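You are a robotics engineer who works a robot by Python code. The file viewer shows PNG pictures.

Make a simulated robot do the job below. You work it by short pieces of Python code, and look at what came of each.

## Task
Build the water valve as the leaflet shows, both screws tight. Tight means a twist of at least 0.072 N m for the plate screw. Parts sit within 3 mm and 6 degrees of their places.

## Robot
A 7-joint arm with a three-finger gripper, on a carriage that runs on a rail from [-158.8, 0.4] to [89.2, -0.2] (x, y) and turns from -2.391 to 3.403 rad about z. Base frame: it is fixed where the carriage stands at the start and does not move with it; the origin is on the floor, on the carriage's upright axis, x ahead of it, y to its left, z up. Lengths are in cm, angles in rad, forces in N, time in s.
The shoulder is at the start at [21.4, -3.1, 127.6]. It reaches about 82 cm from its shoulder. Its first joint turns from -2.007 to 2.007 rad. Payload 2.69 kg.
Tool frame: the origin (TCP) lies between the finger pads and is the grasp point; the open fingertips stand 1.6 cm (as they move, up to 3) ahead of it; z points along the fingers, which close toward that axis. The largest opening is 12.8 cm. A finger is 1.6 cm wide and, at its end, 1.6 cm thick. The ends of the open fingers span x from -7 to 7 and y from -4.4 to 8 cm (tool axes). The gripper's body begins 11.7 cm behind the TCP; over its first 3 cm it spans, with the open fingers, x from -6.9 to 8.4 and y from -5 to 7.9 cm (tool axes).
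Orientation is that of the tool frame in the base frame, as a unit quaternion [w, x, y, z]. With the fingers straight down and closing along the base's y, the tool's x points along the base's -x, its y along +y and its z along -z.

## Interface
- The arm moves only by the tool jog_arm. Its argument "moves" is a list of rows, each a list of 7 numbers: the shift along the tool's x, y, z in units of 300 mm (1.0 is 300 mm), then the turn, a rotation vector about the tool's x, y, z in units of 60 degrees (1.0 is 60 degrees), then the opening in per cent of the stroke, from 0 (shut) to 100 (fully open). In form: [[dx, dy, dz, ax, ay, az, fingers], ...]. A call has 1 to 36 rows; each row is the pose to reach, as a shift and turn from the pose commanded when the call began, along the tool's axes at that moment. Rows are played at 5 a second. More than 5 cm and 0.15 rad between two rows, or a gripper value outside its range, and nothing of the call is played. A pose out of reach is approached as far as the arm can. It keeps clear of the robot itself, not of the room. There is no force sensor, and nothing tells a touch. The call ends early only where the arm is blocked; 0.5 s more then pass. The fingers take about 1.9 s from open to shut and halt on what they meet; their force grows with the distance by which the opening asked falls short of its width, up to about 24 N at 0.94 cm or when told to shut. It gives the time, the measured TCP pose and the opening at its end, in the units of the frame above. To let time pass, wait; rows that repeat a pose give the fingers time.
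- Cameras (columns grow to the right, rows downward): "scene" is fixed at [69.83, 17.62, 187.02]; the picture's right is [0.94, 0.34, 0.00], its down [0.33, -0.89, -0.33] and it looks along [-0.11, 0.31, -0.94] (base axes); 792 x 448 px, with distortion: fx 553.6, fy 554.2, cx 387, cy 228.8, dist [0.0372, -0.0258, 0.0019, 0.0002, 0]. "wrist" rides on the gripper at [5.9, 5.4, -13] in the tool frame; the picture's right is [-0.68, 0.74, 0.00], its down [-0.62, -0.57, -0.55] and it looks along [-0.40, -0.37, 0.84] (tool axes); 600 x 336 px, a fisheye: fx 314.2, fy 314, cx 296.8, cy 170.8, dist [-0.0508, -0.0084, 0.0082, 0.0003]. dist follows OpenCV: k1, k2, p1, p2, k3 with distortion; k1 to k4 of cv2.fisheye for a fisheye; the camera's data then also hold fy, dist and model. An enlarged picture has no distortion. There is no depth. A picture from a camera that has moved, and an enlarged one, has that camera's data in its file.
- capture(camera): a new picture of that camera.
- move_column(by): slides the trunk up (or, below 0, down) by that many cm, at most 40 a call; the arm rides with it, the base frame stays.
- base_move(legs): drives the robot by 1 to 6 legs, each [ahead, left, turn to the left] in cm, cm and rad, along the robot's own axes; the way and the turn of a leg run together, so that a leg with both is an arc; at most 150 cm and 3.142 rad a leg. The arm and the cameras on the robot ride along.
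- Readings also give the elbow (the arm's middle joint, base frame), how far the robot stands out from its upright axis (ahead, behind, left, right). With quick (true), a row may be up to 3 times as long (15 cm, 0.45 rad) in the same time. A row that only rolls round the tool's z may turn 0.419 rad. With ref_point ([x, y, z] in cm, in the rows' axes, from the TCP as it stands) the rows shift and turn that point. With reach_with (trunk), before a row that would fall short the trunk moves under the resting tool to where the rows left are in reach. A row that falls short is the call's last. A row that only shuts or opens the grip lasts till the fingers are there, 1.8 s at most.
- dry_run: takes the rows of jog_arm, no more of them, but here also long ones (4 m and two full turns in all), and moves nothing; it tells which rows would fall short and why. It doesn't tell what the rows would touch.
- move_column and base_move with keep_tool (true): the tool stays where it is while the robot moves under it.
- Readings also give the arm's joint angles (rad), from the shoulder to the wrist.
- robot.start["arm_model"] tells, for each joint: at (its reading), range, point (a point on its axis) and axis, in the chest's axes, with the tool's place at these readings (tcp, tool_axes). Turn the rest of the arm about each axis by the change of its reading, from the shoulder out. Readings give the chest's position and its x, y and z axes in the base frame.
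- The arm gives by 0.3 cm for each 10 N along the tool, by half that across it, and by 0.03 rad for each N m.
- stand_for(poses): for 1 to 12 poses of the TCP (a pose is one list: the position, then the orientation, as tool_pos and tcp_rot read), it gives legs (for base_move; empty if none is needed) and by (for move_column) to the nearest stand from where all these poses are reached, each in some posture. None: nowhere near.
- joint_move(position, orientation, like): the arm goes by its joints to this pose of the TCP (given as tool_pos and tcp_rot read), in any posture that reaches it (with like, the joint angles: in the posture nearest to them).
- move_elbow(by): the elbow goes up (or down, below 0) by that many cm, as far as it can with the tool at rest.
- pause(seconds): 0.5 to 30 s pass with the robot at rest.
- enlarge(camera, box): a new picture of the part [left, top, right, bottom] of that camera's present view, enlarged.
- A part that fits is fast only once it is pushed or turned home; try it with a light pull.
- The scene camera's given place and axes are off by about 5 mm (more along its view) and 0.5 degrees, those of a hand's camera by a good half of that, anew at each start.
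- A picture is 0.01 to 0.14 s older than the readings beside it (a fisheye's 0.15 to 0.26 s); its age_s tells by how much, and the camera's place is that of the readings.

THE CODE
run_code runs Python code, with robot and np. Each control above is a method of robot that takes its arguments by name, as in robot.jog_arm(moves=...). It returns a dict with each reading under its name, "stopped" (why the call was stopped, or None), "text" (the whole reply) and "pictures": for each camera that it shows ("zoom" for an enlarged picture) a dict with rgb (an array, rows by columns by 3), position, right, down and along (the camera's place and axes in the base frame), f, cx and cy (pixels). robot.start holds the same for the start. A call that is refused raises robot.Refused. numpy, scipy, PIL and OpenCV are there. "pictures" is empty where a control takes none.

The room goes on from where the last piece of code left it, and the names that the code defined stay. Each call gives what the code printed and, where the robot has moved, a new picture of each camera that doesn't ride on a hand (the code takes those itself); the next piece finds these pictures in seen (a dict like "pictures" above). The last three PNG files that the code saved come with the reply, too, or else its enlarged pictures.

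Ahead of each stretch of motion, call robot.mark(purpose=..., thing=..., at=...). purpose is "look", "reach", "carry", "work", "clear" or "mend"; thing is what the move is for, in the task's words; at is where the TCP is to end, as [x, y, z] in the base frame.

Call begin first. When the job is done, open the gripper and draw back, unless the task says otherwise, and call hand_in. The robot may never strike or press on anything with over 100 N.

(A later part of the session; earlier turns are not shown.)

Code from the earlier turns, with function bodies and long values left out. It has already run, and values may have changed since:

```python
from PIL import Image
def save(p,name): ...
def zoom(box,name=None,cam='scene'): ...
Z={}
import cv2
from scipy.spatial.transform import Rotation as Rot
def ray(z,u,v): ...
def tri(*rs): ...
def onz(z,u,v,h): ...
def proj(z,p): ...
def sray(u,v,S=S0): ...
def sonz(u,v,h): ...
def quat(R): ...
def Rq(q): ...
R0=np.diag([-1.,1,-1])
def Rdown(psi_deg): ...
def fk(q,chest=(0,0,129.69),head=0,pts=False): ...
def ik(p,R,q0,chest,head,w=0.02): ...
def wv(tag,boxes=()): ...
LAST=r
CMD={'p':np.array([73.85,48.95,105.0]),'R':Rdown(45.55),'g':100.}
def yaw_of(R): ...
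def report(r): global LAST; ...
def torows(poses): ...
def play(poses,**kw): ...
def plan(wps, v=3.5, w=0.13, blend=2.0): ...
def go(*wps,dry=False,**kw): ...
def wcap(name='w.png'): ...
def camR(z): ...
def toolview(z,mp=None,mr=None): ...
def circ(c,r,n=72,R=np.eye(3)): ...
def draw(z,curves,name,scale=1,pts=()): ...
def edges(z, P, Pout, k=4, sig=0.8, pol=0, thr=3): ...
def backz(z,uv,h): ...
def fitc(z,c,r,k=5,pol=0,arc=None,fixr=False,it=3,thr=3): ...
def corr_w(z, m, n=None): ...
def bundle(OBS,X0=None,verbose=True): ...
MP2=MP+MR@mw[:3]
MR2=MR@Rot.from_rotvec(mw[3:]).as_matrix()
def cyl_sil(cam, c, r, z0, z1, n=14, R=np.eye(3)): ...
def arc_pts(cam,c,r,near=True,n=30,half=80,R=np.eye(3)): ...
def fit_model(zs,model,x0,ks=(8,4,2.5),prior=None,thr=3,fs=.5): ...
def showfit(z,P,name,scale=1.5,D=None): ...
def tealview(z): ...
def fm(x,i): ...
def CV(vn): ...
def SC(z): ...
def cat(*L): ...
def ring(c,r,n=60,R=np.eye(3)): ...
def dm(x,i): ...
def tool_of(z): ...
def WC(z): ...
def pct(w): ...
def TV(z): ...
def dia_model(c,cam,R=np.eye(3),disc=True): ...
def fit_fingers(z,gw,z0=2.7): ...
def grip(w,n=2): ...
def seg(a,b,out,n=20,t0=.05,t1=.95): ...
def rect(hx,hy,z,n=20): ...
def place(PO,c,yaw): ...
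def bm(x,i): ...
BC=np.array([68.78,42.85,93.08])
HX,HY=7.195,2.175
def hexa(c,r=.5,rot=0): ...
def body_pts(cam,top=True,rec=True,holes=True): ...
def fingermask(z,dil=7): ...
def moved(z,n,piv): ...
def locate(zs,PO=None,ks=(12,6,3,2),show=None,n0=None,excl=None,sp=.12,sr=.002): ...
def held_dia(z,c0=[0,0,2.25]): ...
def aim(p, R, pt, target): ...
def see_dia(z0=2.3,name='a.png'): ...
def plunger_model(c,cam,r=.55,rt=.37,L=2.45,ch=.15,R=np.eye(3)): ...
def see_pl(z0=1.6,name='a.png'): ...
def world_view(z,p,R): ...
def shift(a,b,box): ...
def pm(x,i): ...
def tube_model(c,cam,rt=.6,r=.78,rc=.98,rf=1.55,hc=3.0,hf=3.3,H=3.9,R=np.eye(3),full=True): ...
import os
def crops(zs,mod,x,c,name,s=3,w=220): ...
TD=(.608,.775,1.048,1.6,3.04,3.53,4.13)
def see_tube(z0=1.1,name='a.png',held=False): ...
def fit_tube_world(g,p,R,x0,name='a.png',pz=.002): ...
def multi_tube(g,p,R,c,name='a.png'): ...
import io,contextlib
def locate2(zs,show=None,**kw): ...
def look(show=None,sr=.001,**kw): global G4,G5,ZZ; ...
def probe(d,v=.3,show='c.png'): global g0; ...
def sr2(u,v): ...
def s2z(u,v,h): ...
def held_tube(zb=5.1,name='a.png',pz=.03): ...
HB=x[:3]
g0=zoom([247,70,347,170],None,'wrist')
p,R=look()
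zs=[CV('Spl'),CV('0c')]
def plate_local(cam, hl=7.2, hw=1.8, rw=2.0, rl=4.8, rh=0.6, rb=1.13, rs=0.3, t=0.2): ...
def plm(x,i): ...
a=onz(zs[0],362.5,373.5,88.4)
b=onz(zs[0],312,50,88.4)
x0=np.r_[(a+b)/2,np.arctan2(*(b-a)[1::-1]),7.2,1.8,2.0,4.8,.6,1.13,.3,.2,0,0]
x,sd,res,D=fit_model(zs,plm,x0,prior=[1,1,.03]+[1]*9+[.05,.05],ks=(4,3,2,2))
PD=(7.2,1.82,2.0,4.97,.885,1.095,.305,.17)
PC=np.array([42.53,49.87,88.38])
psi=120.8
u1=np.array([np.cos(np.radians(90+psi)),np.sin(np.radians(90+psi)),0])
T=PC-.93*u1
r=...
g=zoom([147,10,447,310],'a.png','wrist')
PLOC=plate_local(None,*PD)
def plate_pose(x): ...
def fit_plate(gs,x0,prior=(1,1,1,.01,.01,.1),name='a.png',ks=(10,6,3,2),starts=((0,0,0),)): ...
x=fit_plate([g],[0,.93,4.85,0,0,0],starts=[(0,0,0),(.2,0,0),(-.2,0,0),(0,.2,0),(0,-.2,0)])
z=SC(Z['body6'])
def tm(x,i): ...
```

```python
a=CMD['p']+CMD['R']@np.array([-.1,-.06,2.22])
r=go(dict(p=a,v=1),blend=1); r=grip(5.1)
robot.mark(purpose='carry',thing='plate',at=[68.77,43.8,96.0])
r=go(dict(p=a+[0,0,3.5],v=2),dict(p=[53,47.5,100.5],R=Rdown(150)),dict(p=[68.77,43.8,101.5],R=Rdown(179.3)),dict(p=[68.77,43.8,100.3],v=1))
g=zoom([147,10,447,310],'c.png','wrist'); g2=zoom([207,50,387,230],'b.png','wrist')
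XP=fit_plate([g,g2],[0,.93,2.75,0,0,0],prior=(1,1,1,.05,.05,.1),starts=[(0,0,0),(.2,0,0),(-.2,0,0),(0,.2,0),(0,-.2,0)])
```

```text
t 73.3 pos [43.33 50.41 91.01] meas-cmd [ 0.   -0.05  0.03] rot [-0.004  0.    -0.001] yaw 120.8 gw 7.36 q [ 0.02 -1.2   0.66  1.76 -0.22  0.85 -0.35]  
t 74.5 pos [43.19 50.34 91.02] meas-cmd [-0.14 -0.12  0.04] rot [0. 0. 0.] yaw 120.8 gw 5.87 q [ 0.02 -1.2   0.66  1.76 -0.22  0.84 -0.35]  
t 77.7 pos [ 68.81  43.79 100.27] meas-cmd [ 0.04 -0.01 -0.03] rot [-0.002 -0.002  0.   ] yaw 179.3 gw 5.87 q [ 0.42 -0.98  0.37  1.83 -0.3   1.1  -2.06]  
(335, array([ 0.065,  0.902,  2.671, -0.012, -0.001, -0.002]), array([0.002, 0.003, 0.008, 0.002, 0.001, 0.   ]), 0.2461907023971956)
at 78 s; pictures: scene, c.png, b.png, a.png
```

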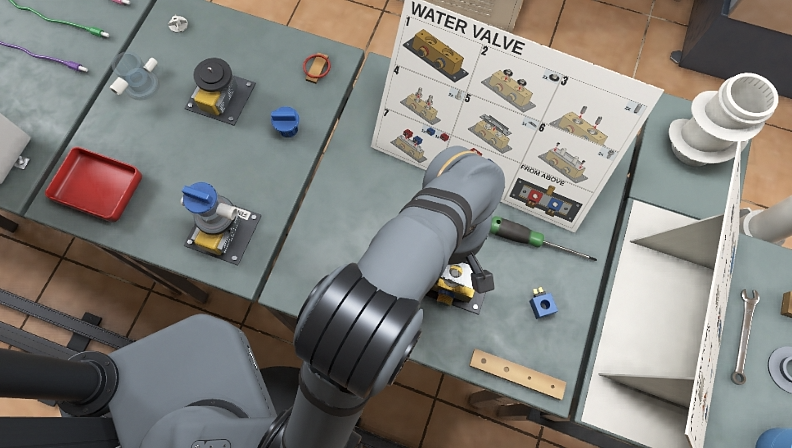

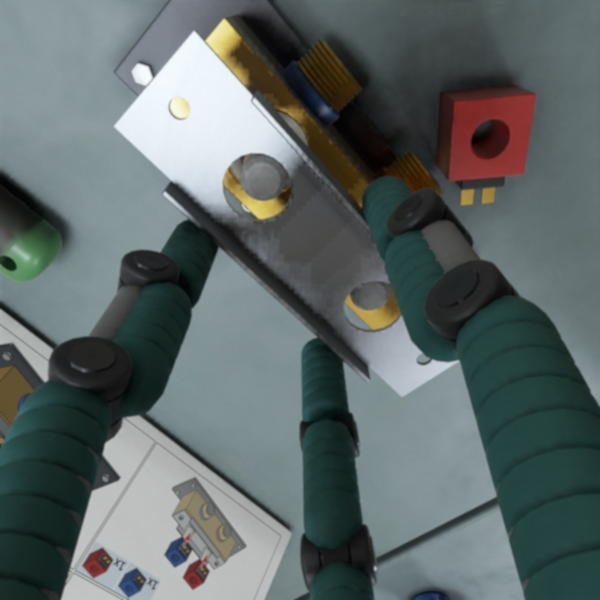

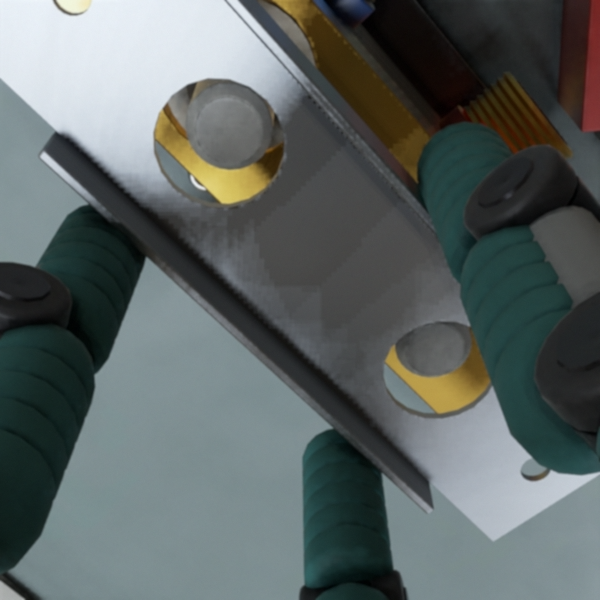

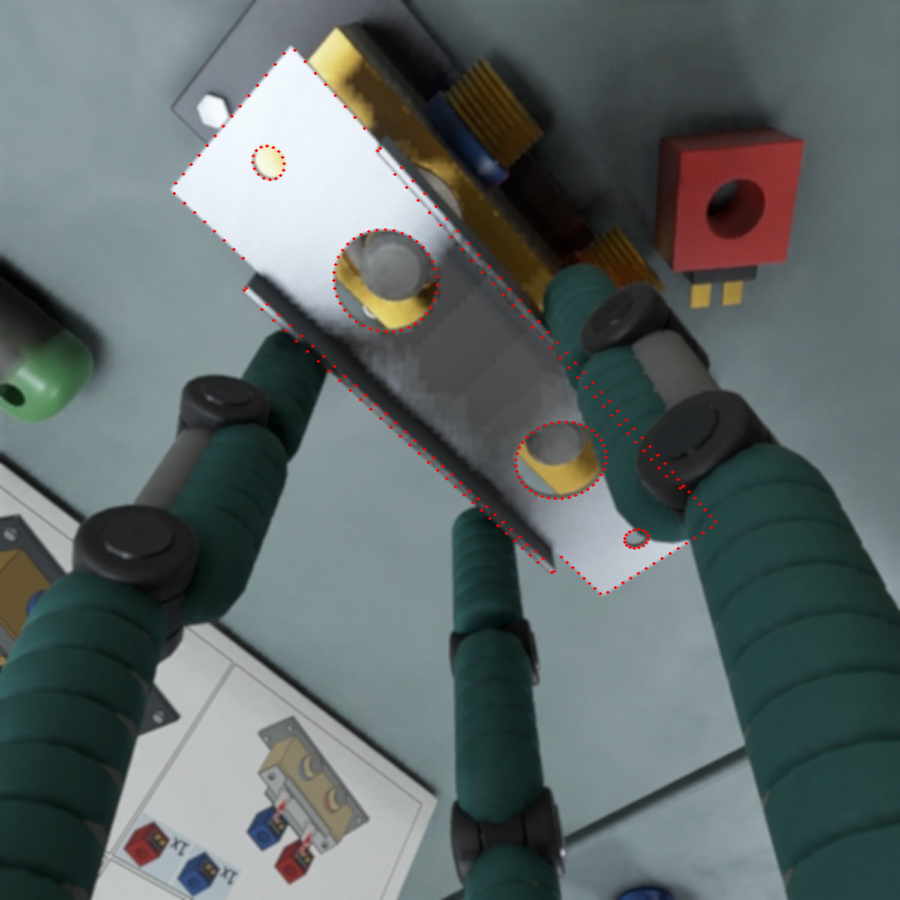

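```python
TL=np.array([65.773,42.944,96.58]);TRt=np.array([71.738,42.825,96.58])
def plate_mask(g,XP,dil=5):
    tv=TV(g); c,Rp=plate_pose(XP); m=np.zeros((600,600),np.uint8)
    def pl(P): return np.round(proj(tv,np.array(P,float)@Rp.T+c)).astype(np.int32)
    cv2.fillConvexPoly(m,cv2.convexHull(pl([[x,y,z] for x in(-7.2,7.2) for y in(-1.82,1.82) for z in(0,-.2)])),1)
    for s in(-1,1): cv2.fillConvexPoly(m,pl(circ([3*s,0,0],1.08)),0)
    for s in(-1,1): cv2.fillConvexPoly(m,cv2.convexHull(pl([[x,y*s,z] for x in(-4.97,4.97) for y in(1.82,2) for z in(.9,-.2)])),1)
    return cv2.dilate(m,np.ones((2*dil+1,2*dil+1),np.uint8))>0
def look_plate(show='a.png',tubes=True):
    g=zoom([147,10,447,310],None,'wrist'); g2=zoom([207,50,387,230],'b.png','wrist'); g3=zoom([190,0,370,150],None,'wrist')
    gs=[g,g2,g3]; M={round(x['f'],1)+x['cy']:plate_mask(x,XP,4) for x in gs}
    def excl(zz,P):
        m=M[round(zz['f'],1)+zz['cy']]; uv=np.clip(proj(zz,P).round().astype(int),0,599); return m[uv[:,1],uv[:,0]]
    cam=WC(g)['position']; L=[body_pts(cam,rec=False,holes=False)]
    p,R,zz=locate2(gs,PO=cat(*L),excl=excl,sr=.001); 
    c,Rp=plate_pose(XP); cw=p+R@c; Rw=R@Rp
    print('plate centre',cw,'yaw %.2f'%np.degrees(np.arctan2(Rw[1,0],Rw[0,0])),'normal',Rw[:,2],'holes',cw+3*Rw[:,0],cw-3*Rw[:,0])
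    draw(zz[1],[circ(TL,.608),circ(TRt,.608),circ(TL-[0,0,3.04],1.05),circ(TRt-[0,0,3.04],1.05),BC+np.array([[-HX,-HY,0],[HX,-HY,0],[HX,HY,0],[-HX,HY,0]])],show,1.5)
    return p,R,cw,Rw,zz
p,R,cw,Rw,zz=look_plate()
print(fitc(zz[1],TL,.608),fitc(zz[1],TRt,.608))
```

```text
locate n [-0.108  0.115  0.034  0.     0.     0.001] inliers 117 / 121 tcp [ 68.815  44.179 100.23 ] tcp-cmd [ 0.05  0.38 -0.07] tilt [ 0.002 -0.     0.001]
plate centre [68.871 43.281 97.557] yaw -0.54 normal [0.001 0.01  1.   ] holes [71.871 43.252 97.555] [65.871 43.309 97.559]
(array([65.764, 43.101, 96.58 ]), np.float64(0.6360870812649599), np.float64(0.8167622229530097), np.float64(0.375)) (array([71.731, 42.873, 96.58 ]), np.float64(0.6004239266387151), np.float64(1.036912546866188), np.float64(0.25833333333333336))
at 78 s; pictures: b.png, a.png
```

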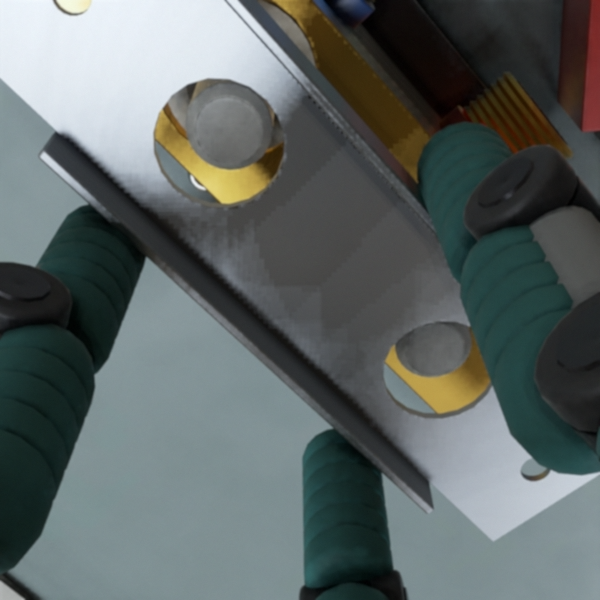

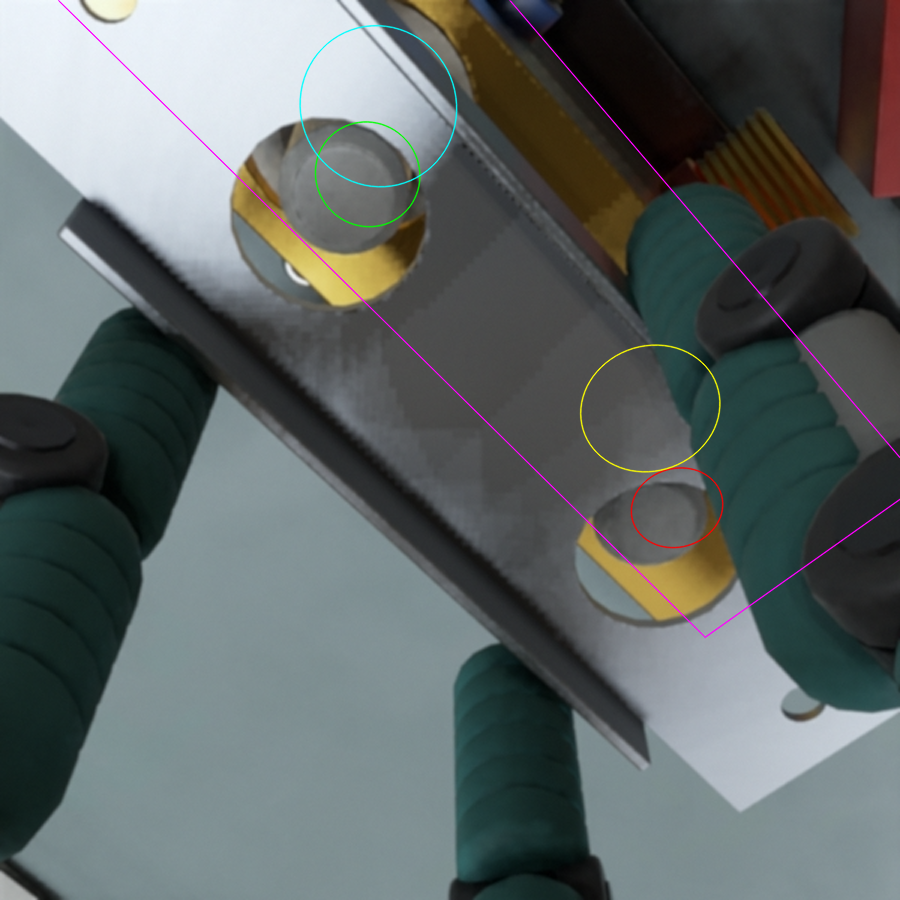

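```python
def locate2(zs,show=None,PO=None,grid=(-.15,0,.15),**kw):
    best=None; z0=WC(zs[0]); PO=PO or body_pts(z0['position'])
    R=camR(z0)@MR2.T; p=z0['position']-R@MP2; n00=CMD['p']+[0,0,.05]-p; n00[2]=(n00[2]+(np.array(LAST['tool_pos'])+[0,0,.08]-p)[2])/2
    for dx in grid:
      for dy in grid:
        buf=io.StringIO()
        with contextlib.redirect_stdout(buf): out=locate(zs,PO=PO,n0=np.r_[n00+[dx,dy,0],0,0,0],ks=(7,4,2.5,2),sp=.25,**kw)
        s=buf.getvalue(); n=int(s.split('inliers')[1].split('/')[0])
        if best is None or n>best[0]: best=(n,s,out)
    print(best[1].strip())
    if show: showfit(best[2][2][0],PO[0],show,1.3)
    return best[2]
def look_plate(show='a.png'):
    g=zoom([147,10,447,310],None,'wrist'); g2=zoom([207,50,387,230],'b.png','wrist'); g3=zoom([190,0,370,150],None,'wrist')
    gs=[g,g2,g3]; M={round(x['f'],1)+x['cy']:plate_mask(x,XP,4) for x in gs}
    def excl(zz,P):
        m=M[round(zz['f'],1)+zz['cy']]; uv=np.clip(proj(zz,P).round().astype(int),0,599); return m[uv[:,1],uv[:,0]]&(P[:,2]<CMD['p'][2]-2.7)
    cam=WC(g)['position']; L=[body_pts(cam,rec=False,holes=False)]
    for T in (TL,TRt): L+=[arc_pts(cam,T-[0,0,.15],.775,near=False)]
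    p,R,zz=locate2(gs,PO=cat(*L),excl=excl,sr=.001); 
    c,Rp=plate_pose(XP); cw=p+R@c; Rw=R@Rp
    print('plate centre',cw,'yaw %.2f'%np.degrees(np.arctan2(Rw[1,0],Rw[0,0])),'normal',Rw[:,2],'holes',cw+3*Rw[:,0],cw-3*Rw[:,0])
    draw(zz[1],[circ(TL,.608),circ(TRt,.608),circ(TL-[0,0,3.04],1.05),circ(TRt-[0,0,3.04],1.05),BC+np.array([[-HX,-HY,0],[HX,-HY,0],[HX,HY,0],[-HX,HY,0]])],show,1.5)
    return p,R,cw,Rw,zz
p,R,cw,Rw,zz=look_plate()
```

```text
locate n [-0.153 -0.28   0.114 -0.    -0.001  0.   ] inliers 365 / 365 tcp [ 68.786  43.783 100.302] tcp-cmd [ 0.02 -0.02  0.  ] tilt [ 0.002 -0.001  0.   ]
plate centre [68.844 42.885 97.629] yaw -0.57 normal [-0.    0.01  1.  ] holes [71.844 42.855 97.63 ] [65.844 42.915 97.628]
at 78 s; pictures: b.png, a.png
```

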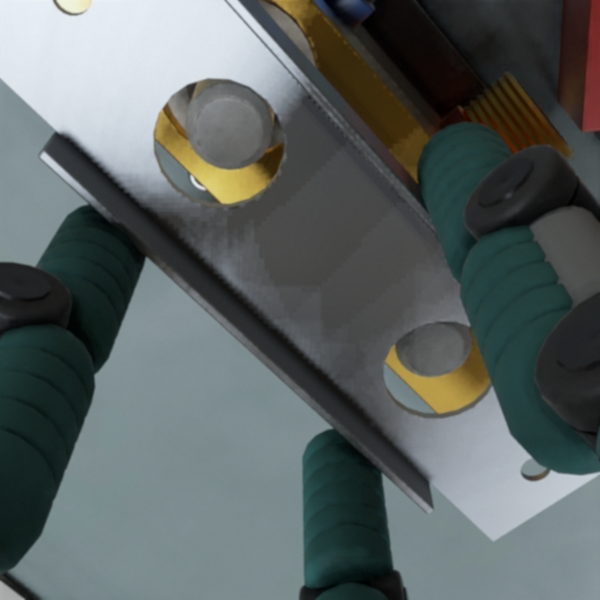

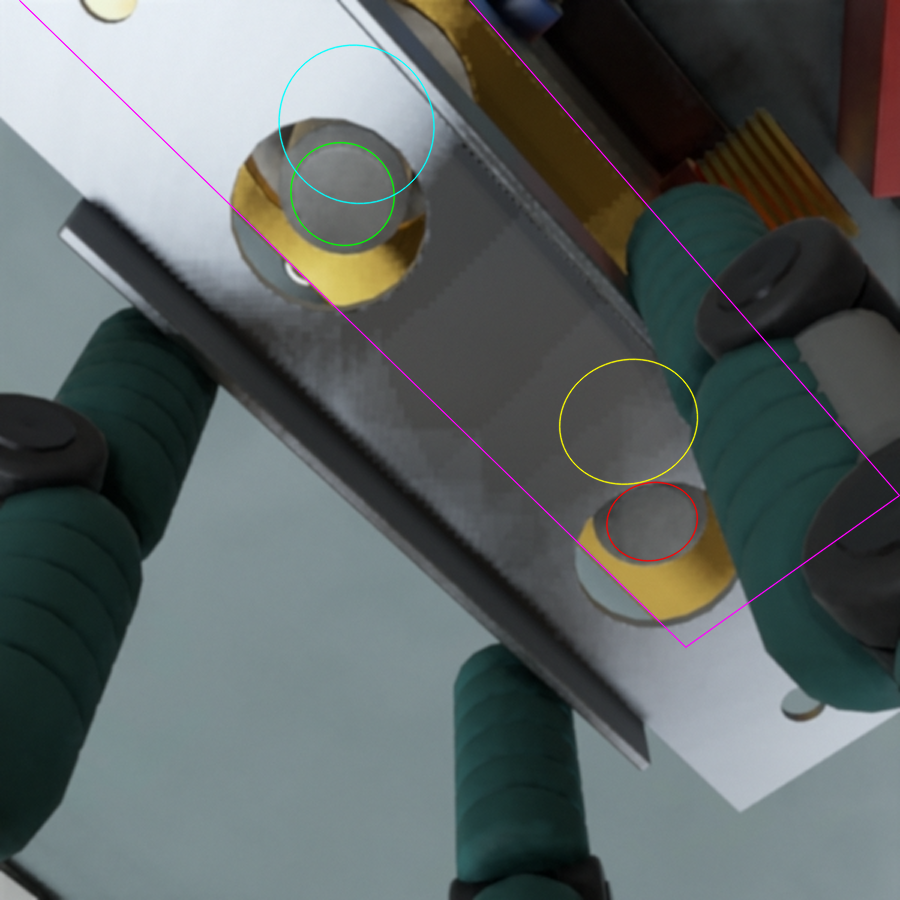

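```python
def plate_to(p,R,cen,yaw):
    c,Rp=plate_pose(XP); Rw=R@Rp; dy=np.radians(yaw)-np.arctan2(Rw[1,0],Rw[0,0]); Rz=Rot.from_euler('z',dy).as_matrix()
    return CMD['p']+(np.array(cen)-(p+Rz@R@c)),Rz@CMD['R']
a,Ra=plate_to(p,R,[68.755,42.885,93.98],-1.1)
r=go(dict(p=[a[0],a[1],CMD['p'][2]-.4],R=Ra,n=1),dict(p=a,v=.8),blend=1)
p,R,cw,Rw,zz=look_plate()
```

```text
t 79.4 pos [68.66 43.85 96.75] meas-cmd [-0.03  0.05  0.1 ] rot [-0.002 -0.002 -0.001] yaw 178.7 gw 5.87 q [ 0.43 -1.01  0.44  1.89 -0.26  0.95 -2.  ]  
locate n [-0.158 -0.401  0.128  0.001  0.    -0.001] inliers 264 / 267 tcp [68.728 43.828 96.724] tcp-cmd [0.04 0.03 0.07] tilt [ 0.002 -0.001 -0.001]
plate centre [68.774 42.931 94.051] yaw -1.16 normal [0.001 0.009 1.   ] holes [71.774 42.87  94.049] [65.775 42.992 94.052]
at 79 s; pictures: scene, b.png, a.png
```

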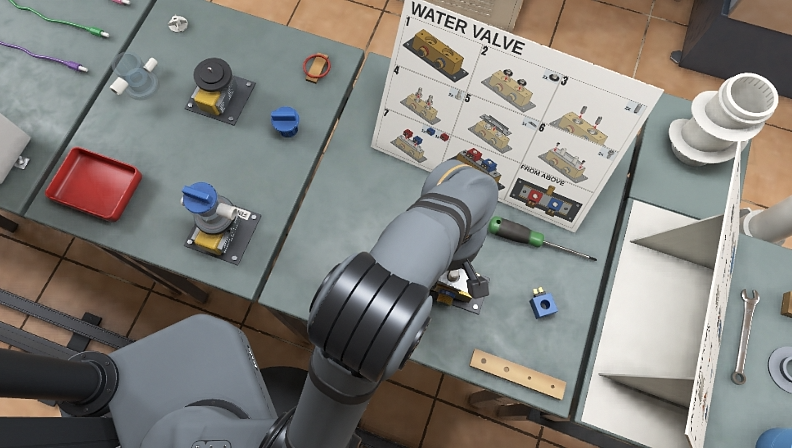

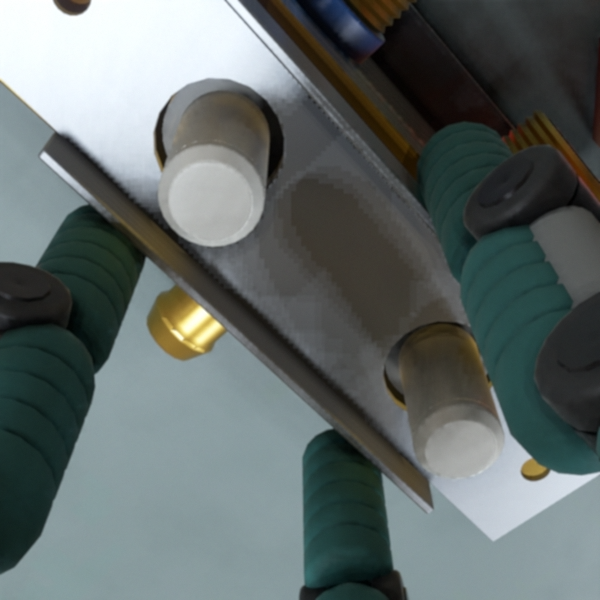

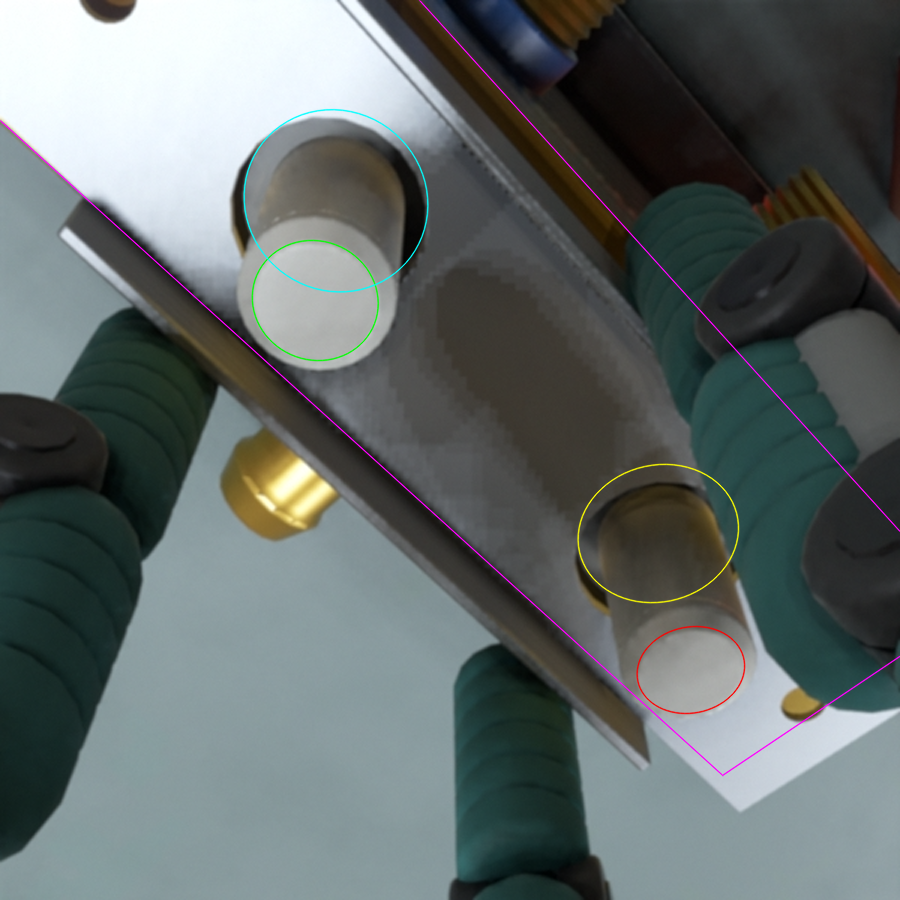

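```python
g0=zoom([207,50,387,230],None,'wrist')
a=CMD['p']+[-.02,-.055,0]
r=go(dict(p=a+[0,0,-.1],n=1),dict(p=a+[0,0,-.58],v=.25),blend=.3)
g=zoom([147,10,447,310],None,'wrist'); g2=zoom([207,50,387,230],None,'wrist')
XP=fit_plate([g,g2],XP,prior=(1,1,1,.05,.05,.1),ks=(5,3,2),name='c.png')
p,R,cw,Rw,zz=look_plate()
```

```text
t 80.4 pos [68.67 43.78 96.42] meas-cmd [0.   0.03 0.35] rot [ 0.002  0.002 -0.001] yaw 178.7 gw 5.87 q [ 0.44 -1.01  0.44  1.89 -0.24  0.94 -2.  ]  
(313, array([ 0.067,  0.908,  2.655, -0.016, -0.   , -0.001]), array([0.002, 0.003, 0.008, 0.002, 0.001, 0.   ]), 0.2645168607190024)
locate n [-0.193 -0.128  0.178  0.001 -0.002 -0.001] inliers 233 / 241 tcp [68.728 43.753 96.59 ] tcp-cmd [0.06 0.01 0.52] tilt [ 0.004  0.001 -0.001]
plate centre [68.772 42.853 93.932] yaw -1.23 normal [0.001 0.012 1.   ] holes [71.771 42.789 93.929] [65.772 42.917 93.935]
at 80 s; pictures: scene, c.png, b.png, a.png
```

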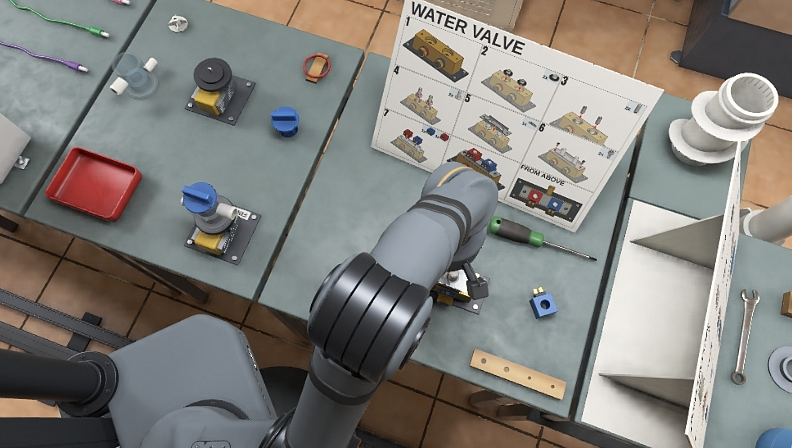

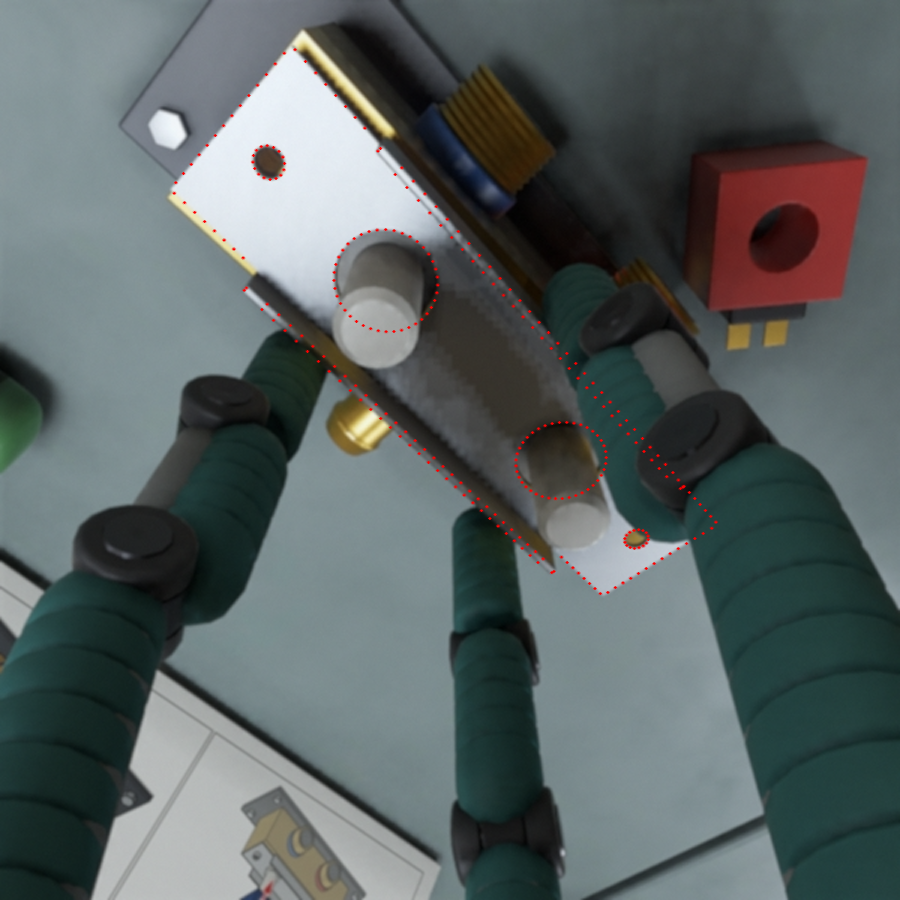

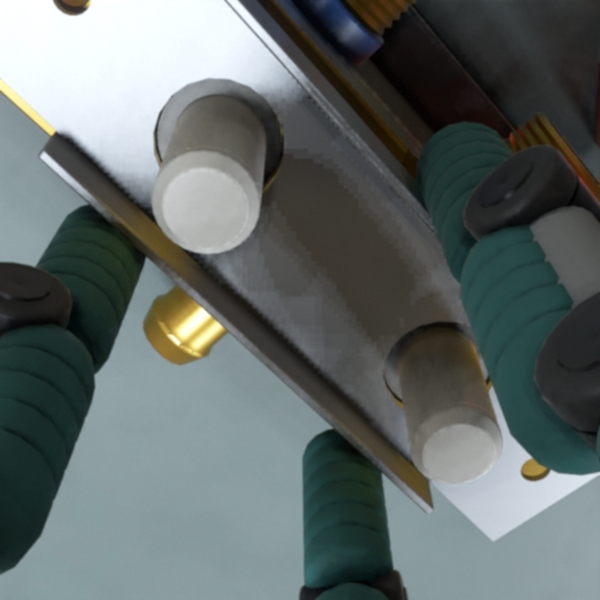

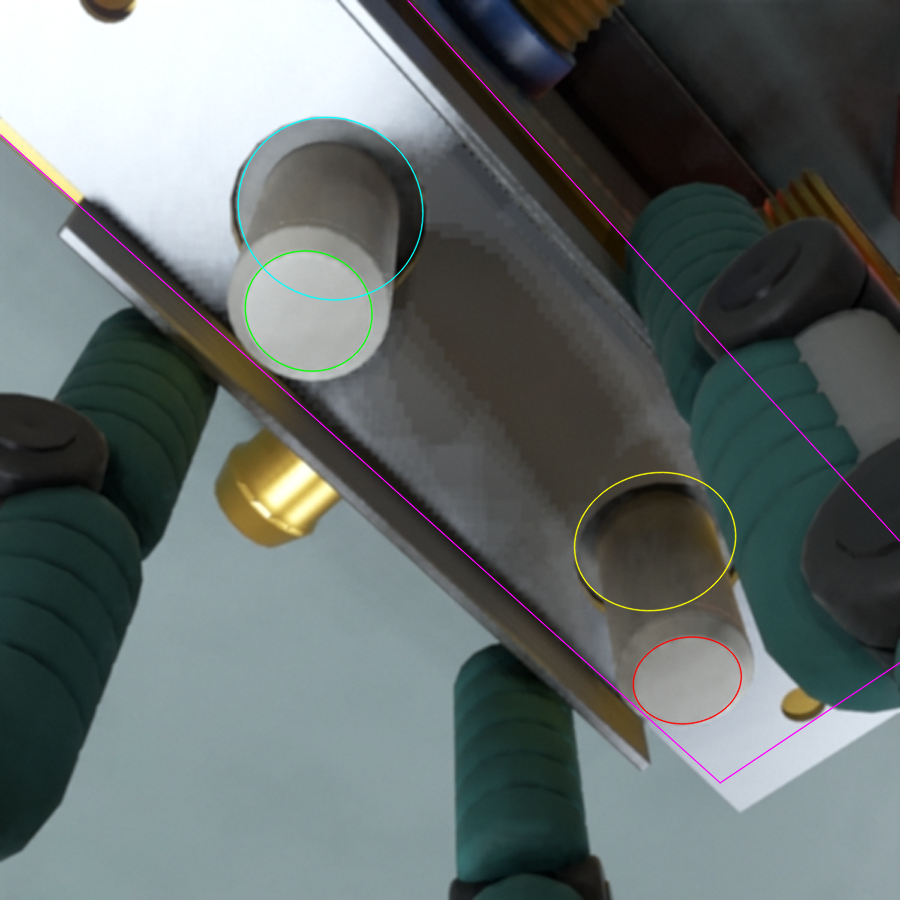

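```python
robot.mark(purpose='work',thing='plate',at=[68.7,43.78,95.95])
c0=CMD['p']+[-.02,.03,.12]
ps=[(c0+[0,0,.04],CMD['R'],CMD['g'])]
for k in range(8):
    t=np.pi/2+k*np.pi/4*1.25; rr=.05+.005*k
    ps.append((c0+[rr*np.cos(t),rr*np.sin(t),0],CMD['R'],CMD['g']))
ps.append((c0,CMD['R'],CMD['g']))
r=play(ps)
p,R,cw,Rw,zz=look_plate()
```

```text
t 82.5 pos [68.62 43.72 96.41] meas-cmd [-0.03 -0.06  0.22] rot [ 0.     0.002 -0.001] yaw 178.7 gw 5.87 q [ 0.43 -1.01  0.44  1.89 -0.25  0.94 -2.  ]  
locate n [ 0.035 -0.313 -0.004  0.001 -0.001 -0.001] inliers 214 / 229 tcp [68.684 43.791 96.492] tcp-cmd [0.03 0.02 0.3 ] tilt [ 0.002  0.001 -0.002]
plate centre [68.726 42.887 93.835] yaw -1.26 normal [0.002 0.014 1.   ] holes [71.725 42.821 93.83 ] [65.726 42.953 93.839]
at 83 s; pictures: scene, b.png, a.png
```

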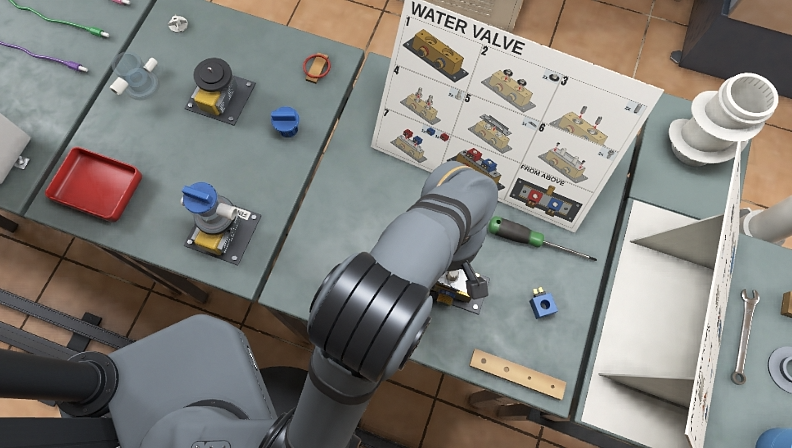

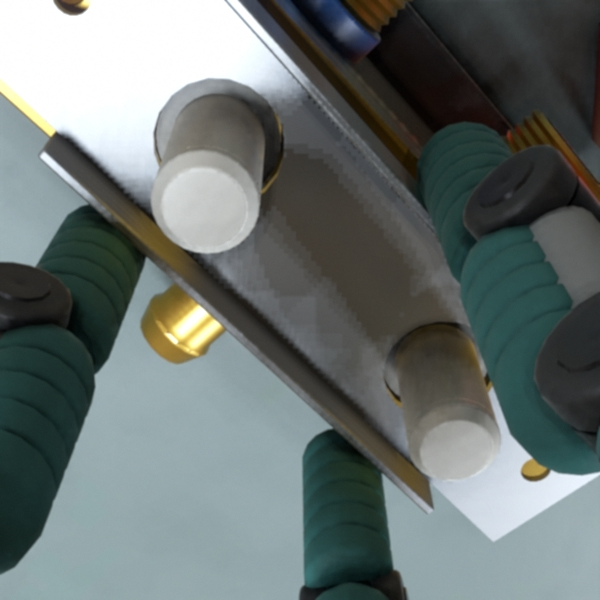

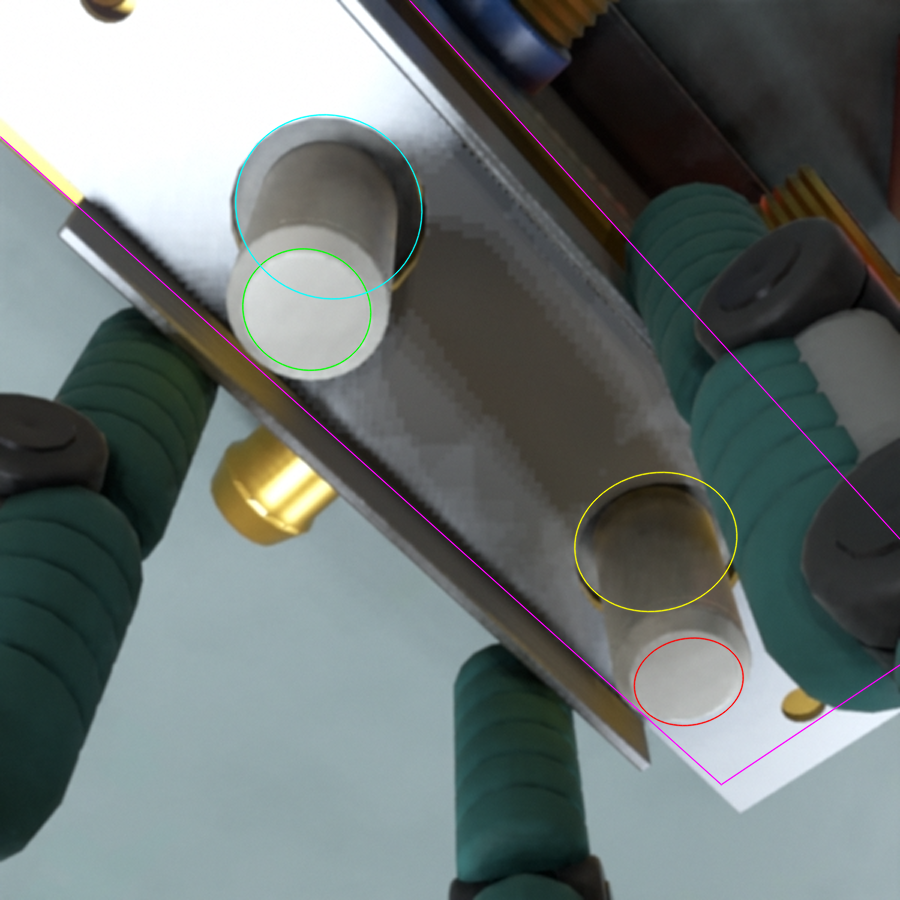

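```python
def tubes_in_plate(z0=.2):
    out=[]; c,Rp=plate_pose(XP); ims=[]
    for s,box in ((1,[240,68,305,133]),(-1,[300,138,365,203])):
        g=zoom(box,None,'wrist'); tv=TV(g); m=fingermask(g,5)
        # plate frame view
        pv=dict(tv,position=Rp.T@(tv['position']-c),right=Rp.T@tv['right'],down=Rp.T@tv['down'],along=Rp.T@tv['along']); cam=pv['position']
        h=fitc(pv,[3*s,0,0],1.095,arc=None,k=6)
        def mod(x,i):
            t=np.array([x[0],x[1],x[2]+3.04]); return cat(ring(t,.608,24),arc_pts(cam,t-[0,0,.15],.775,near=False),cyl_sil(cam,t,.775,-2.6,-.4))
        best=None
        for dx in (-.06,0,.06):
            x,sd,res,D=fit_model([pv],mod,[3*s+dx,0,-z0],prior=[1,1,.01],ks=(8,4,3))
            if best is None or res<best[1]: best=(x,res)
        x=best[0]; print('hole',h[0],round(h[1],3),'tube',x,best[1],'tube-hole',(x-h[0])[:2])
        draw(pv,[circ(h[0],h[1]),circ(x,1.05),circ(x,.775),circ(x+[0,0,3.04],.608)],'/tmp/t.png',1.3); ims.append(np.array(Image.open('/tmp/t.png'))); out.append(x-h[0])
    Image.fromarray(np.hstack(ims)).save('a.png'); return out
print(R@plate_pose(XP)[1]); o=tubes_in_plate()
```

```text
[[ 1.     0.022  0.002]
 [-0.022  1.     0.014]
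 [-0.001 -0.014  1.   ]]
hole [ 2.998 -0.006  0.   ] 1.093 tube [ 3.048 -0.065 -0.198] 0.37967712986858376 tube-hole [ 0.05  -0.059]
hole [-3.005 -0.013  0.   ] 1.09 tube [-2.78  -0.094 -0.155] 0.6486643277126675 tube-hole [ 0.225 -0.081]
at 83 s; pictures: t.png, a.png
```

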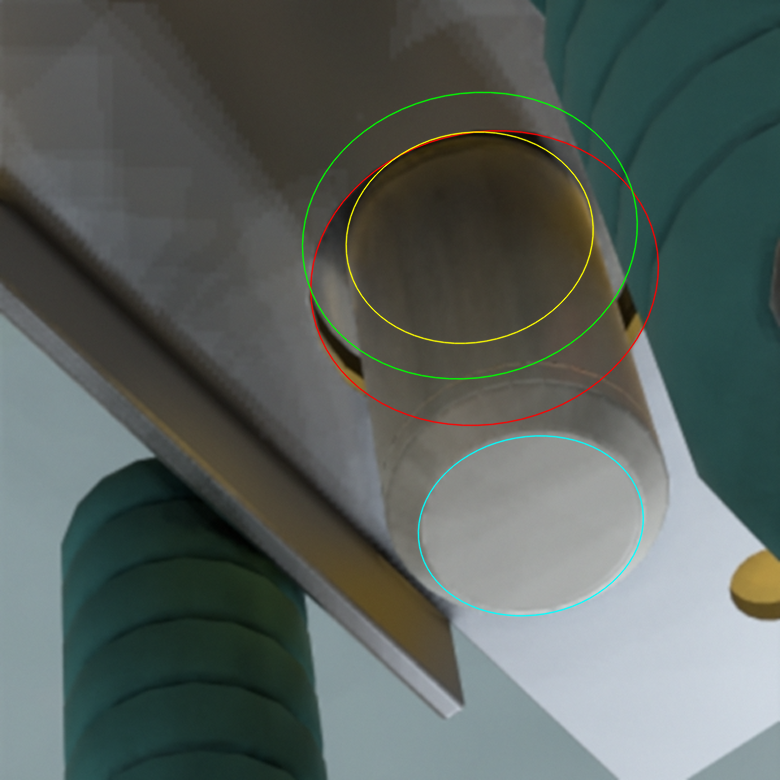

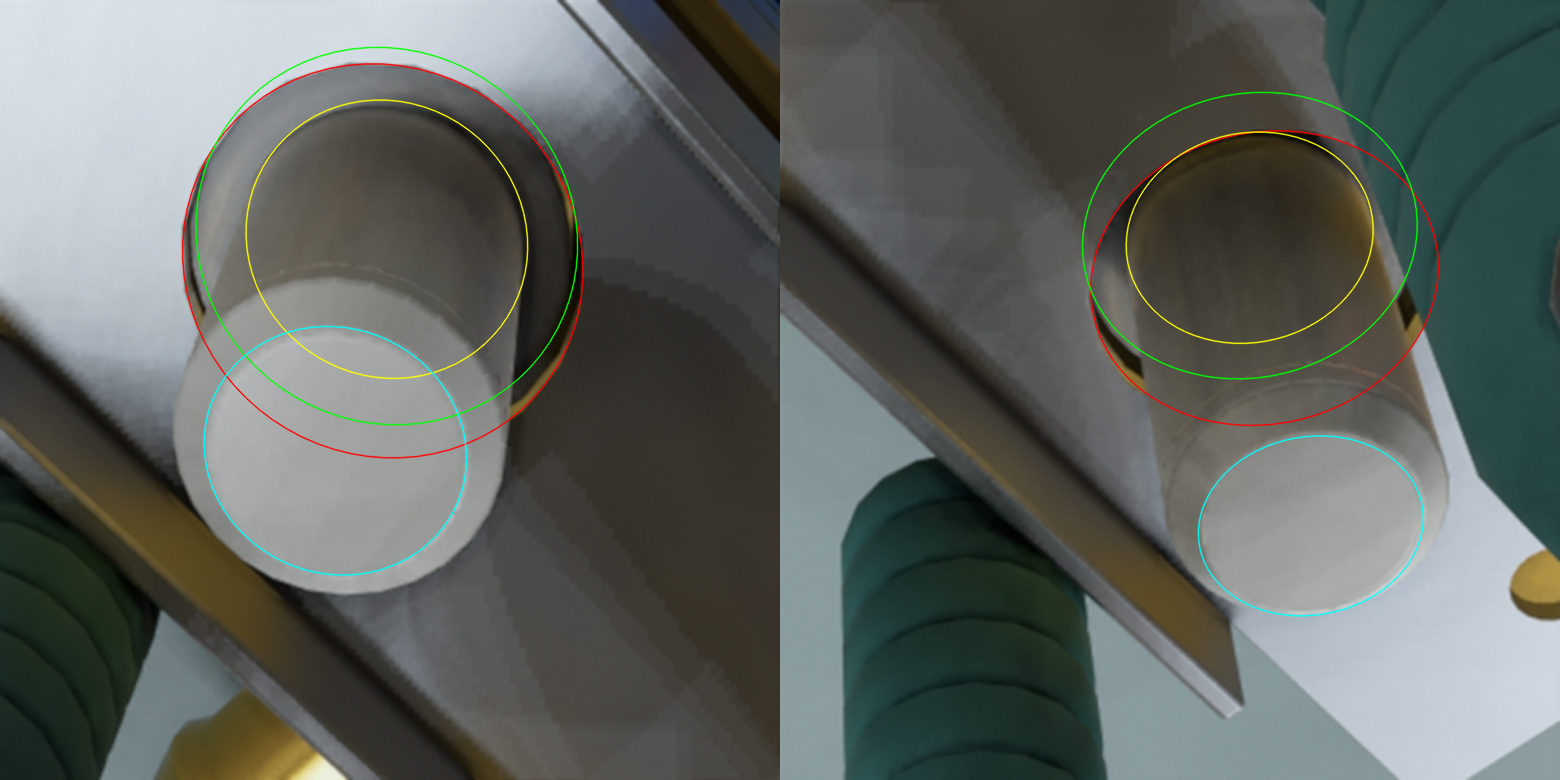

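```python
robot.mark(purpose='mend',thing='plate',at=[68.68,43.74,96.6])
c0=np.array([68.68,43.74,96.62]); Ra=Rot.from_euler('z',1.2,degrees=True).as_matrix()@CMD['R']; gq=CMD['g']
ps=[(np.r_[CMD['p'][:2],96.55],CMD['R'],gq),(c0,Ra,gq)]
for k in range(15):
    t=np.pi/2+k*np.pi/6; rr=.33 if k else .2
    ps.append((c0+[rr*np.cos(t),rr*np.sin(t),0],Ra,gq))
ps+=[(c0,Ra,gq)]
r=play(ps)
p,R,cw,Rw,zz=look_plate()
print(fitc(zz[1],TL,.608),fitc(zz[1],TRt,.608))
g=zoom([335,175,395,235],'c.png','wrist')
```

```text
t 86.7 pos [68.64 43.8  96.63] meas-cmd [-0.04  0.06  0.01] rot [ 0.002  0.002 -0.002] yaw 179.9 gw 5.87 q [ 0.43 -1.01  0.44  1.9  -0.25  0.95 -2.02]  
locate n [-0.207 -0.237  0.186  0.     0.    -0.001] inliers 191 / 200 tcp [68.622 43.794 96.717] tcp-cmd [-0.06  0.05  0.1 ] tilt [ 0.002  0.    -0.005]
plate centre [68.683 42.891 94.059] yaw -0.22 normal [0.    0.013 1.   ] holes [71.683 42.88  94.058] [65.683 42.903 94.06 ]
(array([65.712, 42.941, 96.58 ]), np.float64(0.604751892994459), np.float64(0.2570211684628578), np.float64(0.8916666666666667)) (array([71.755, 42.908, 96.58 ]), np.float64(0.6179511418610575), np.float64(0.26706299770601283), np.float64(0.8916666666666667))
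at 87 s; pictures: scene, b.png, a.png, c.png
```

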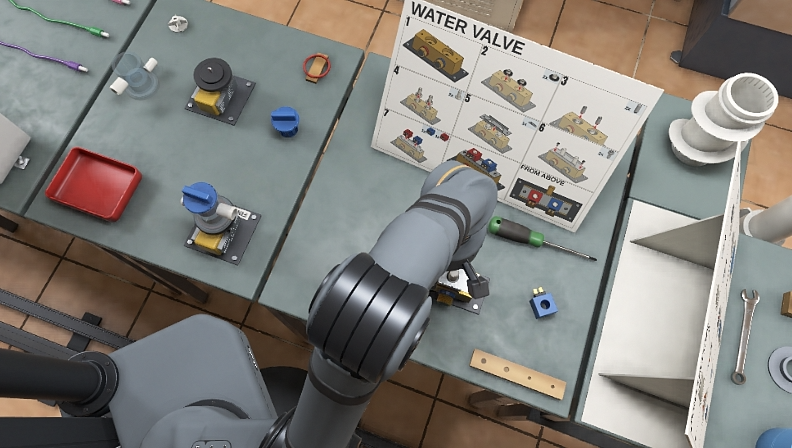

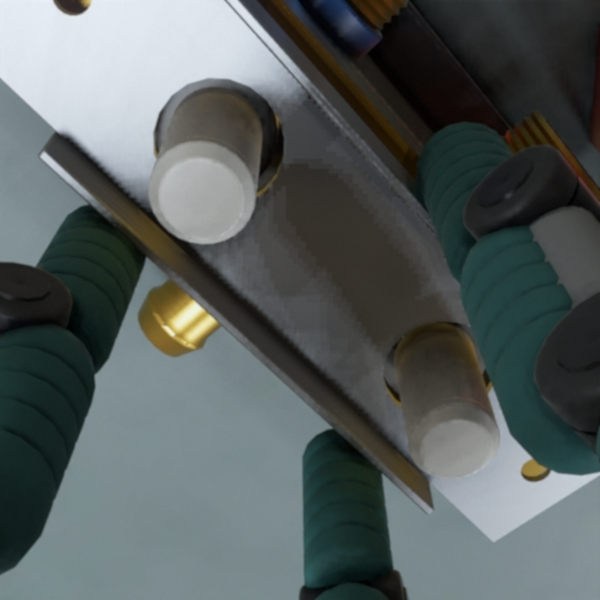

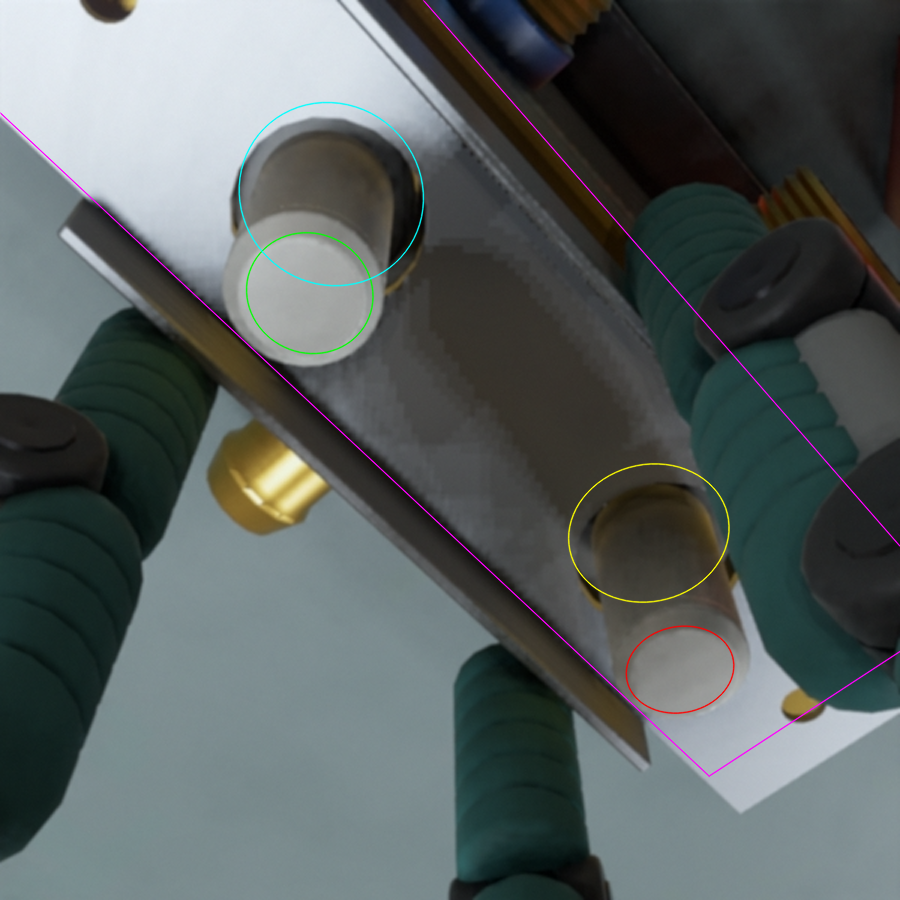

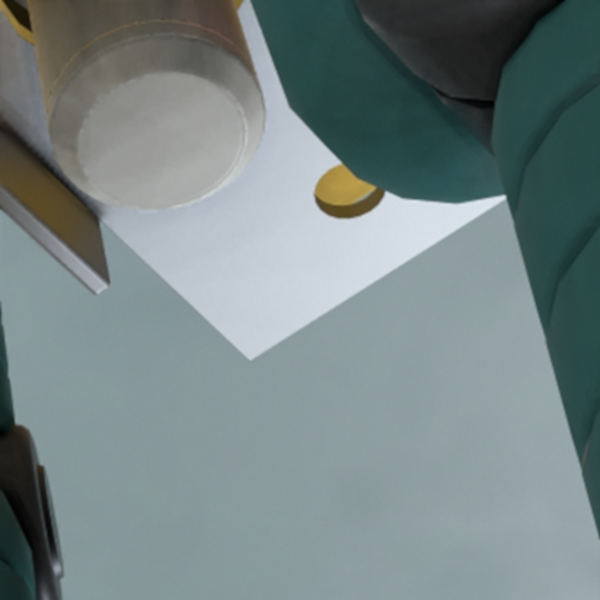

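```python
os.makedirs('/tmp/x',exist_ok=True)
def drawim(z,curves,scale=1.3,gamma=1.):
    im=(255*(z['rgb']/255.)**gamma).astype(np.uint8); im=cv2.resize(im,None,fx=scale,fy=scale,interpolation=cv2.INTER_CUBIC)
    cols=[(255,0,0),(0,255,0),(255,255,0),(0,255,255),(255,0,255)]
    for i,c in enumerate(curves):
        for u,v in (proj(z,c)+.5)*scale-.5: cv2.circle(im,(int(u*16),int(v*16)),12,cols[i%5],-1,cv2.LINE_AA,4)
    return im
def tubes_in_plate(z0,L=3.0):
    out=[]; c,Rp=plate_pose(XP); ims=[]; up=(R@Rp).T@np.array([0,0,1.])
    for s,box in ((1,[240,68,305,133]),(-1,[300,138,365,203])):
        g=zoom(box,None,'wrist'); tv=TV(g)
        pv=dict(tv,position=Rp.T@(tv['position']-c),right=Rp.T@tv['right'],down=Rp.T@tv['down'],along=Rp.T@tv['along']); cam=pv['position']
        h=fitc(pv,[3*s,0,0],1.095,k=6)
        def mod(x,i):
            t=x[:3]+up*L; return cat(arc_pts(cam,t-[0,0,.17],.775,near=False),cyl_sil(cam,t,.775,-1.0,-.3),arc_pts(cam,t-[0,0,.17],.775,near=True,half=90))
        best=None
        for dx in (-.06,0,.06,.12):
            x,sd,res,D=fit_model([pv],mod,[3*s+dx,0,-z0],prior=[1,1,.001],ks=(8,4,3),thr=2)
            if best is None or res<best[1]: best=(x,res)
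        x=best[0]; print('hole',h[0],round(h[1],3),'tube',x,round(best[1],2),'tube-hole',(x-h[0])[:2])
        ims.append(drawim(pv,[circ(h[0],h[1],50),circ(x,1.05,50),circ(x,.775,50),circ(x+up*L,.608,50),mod(x,0)[0]],1.4,.6)); out.append(x-h[0])
    Image.fromarray(np.hstack(ims)).save('a.png'); return out
o=tubes_in_plate(.37)
```

```text
hole [ 2.999 -0.009  0.   ] 1.091 tube [ 2.92  -0.023 -0.37 ] 0.55 tube-hole [-0.079 -0.014]
hole [-3.005 -0.013  0.   ] 1.089 tube [-3.029  0.016 -0.37 ] 0.63 tube-hole [-0.024  0.029]
at 87 s; pictures: a.png
```

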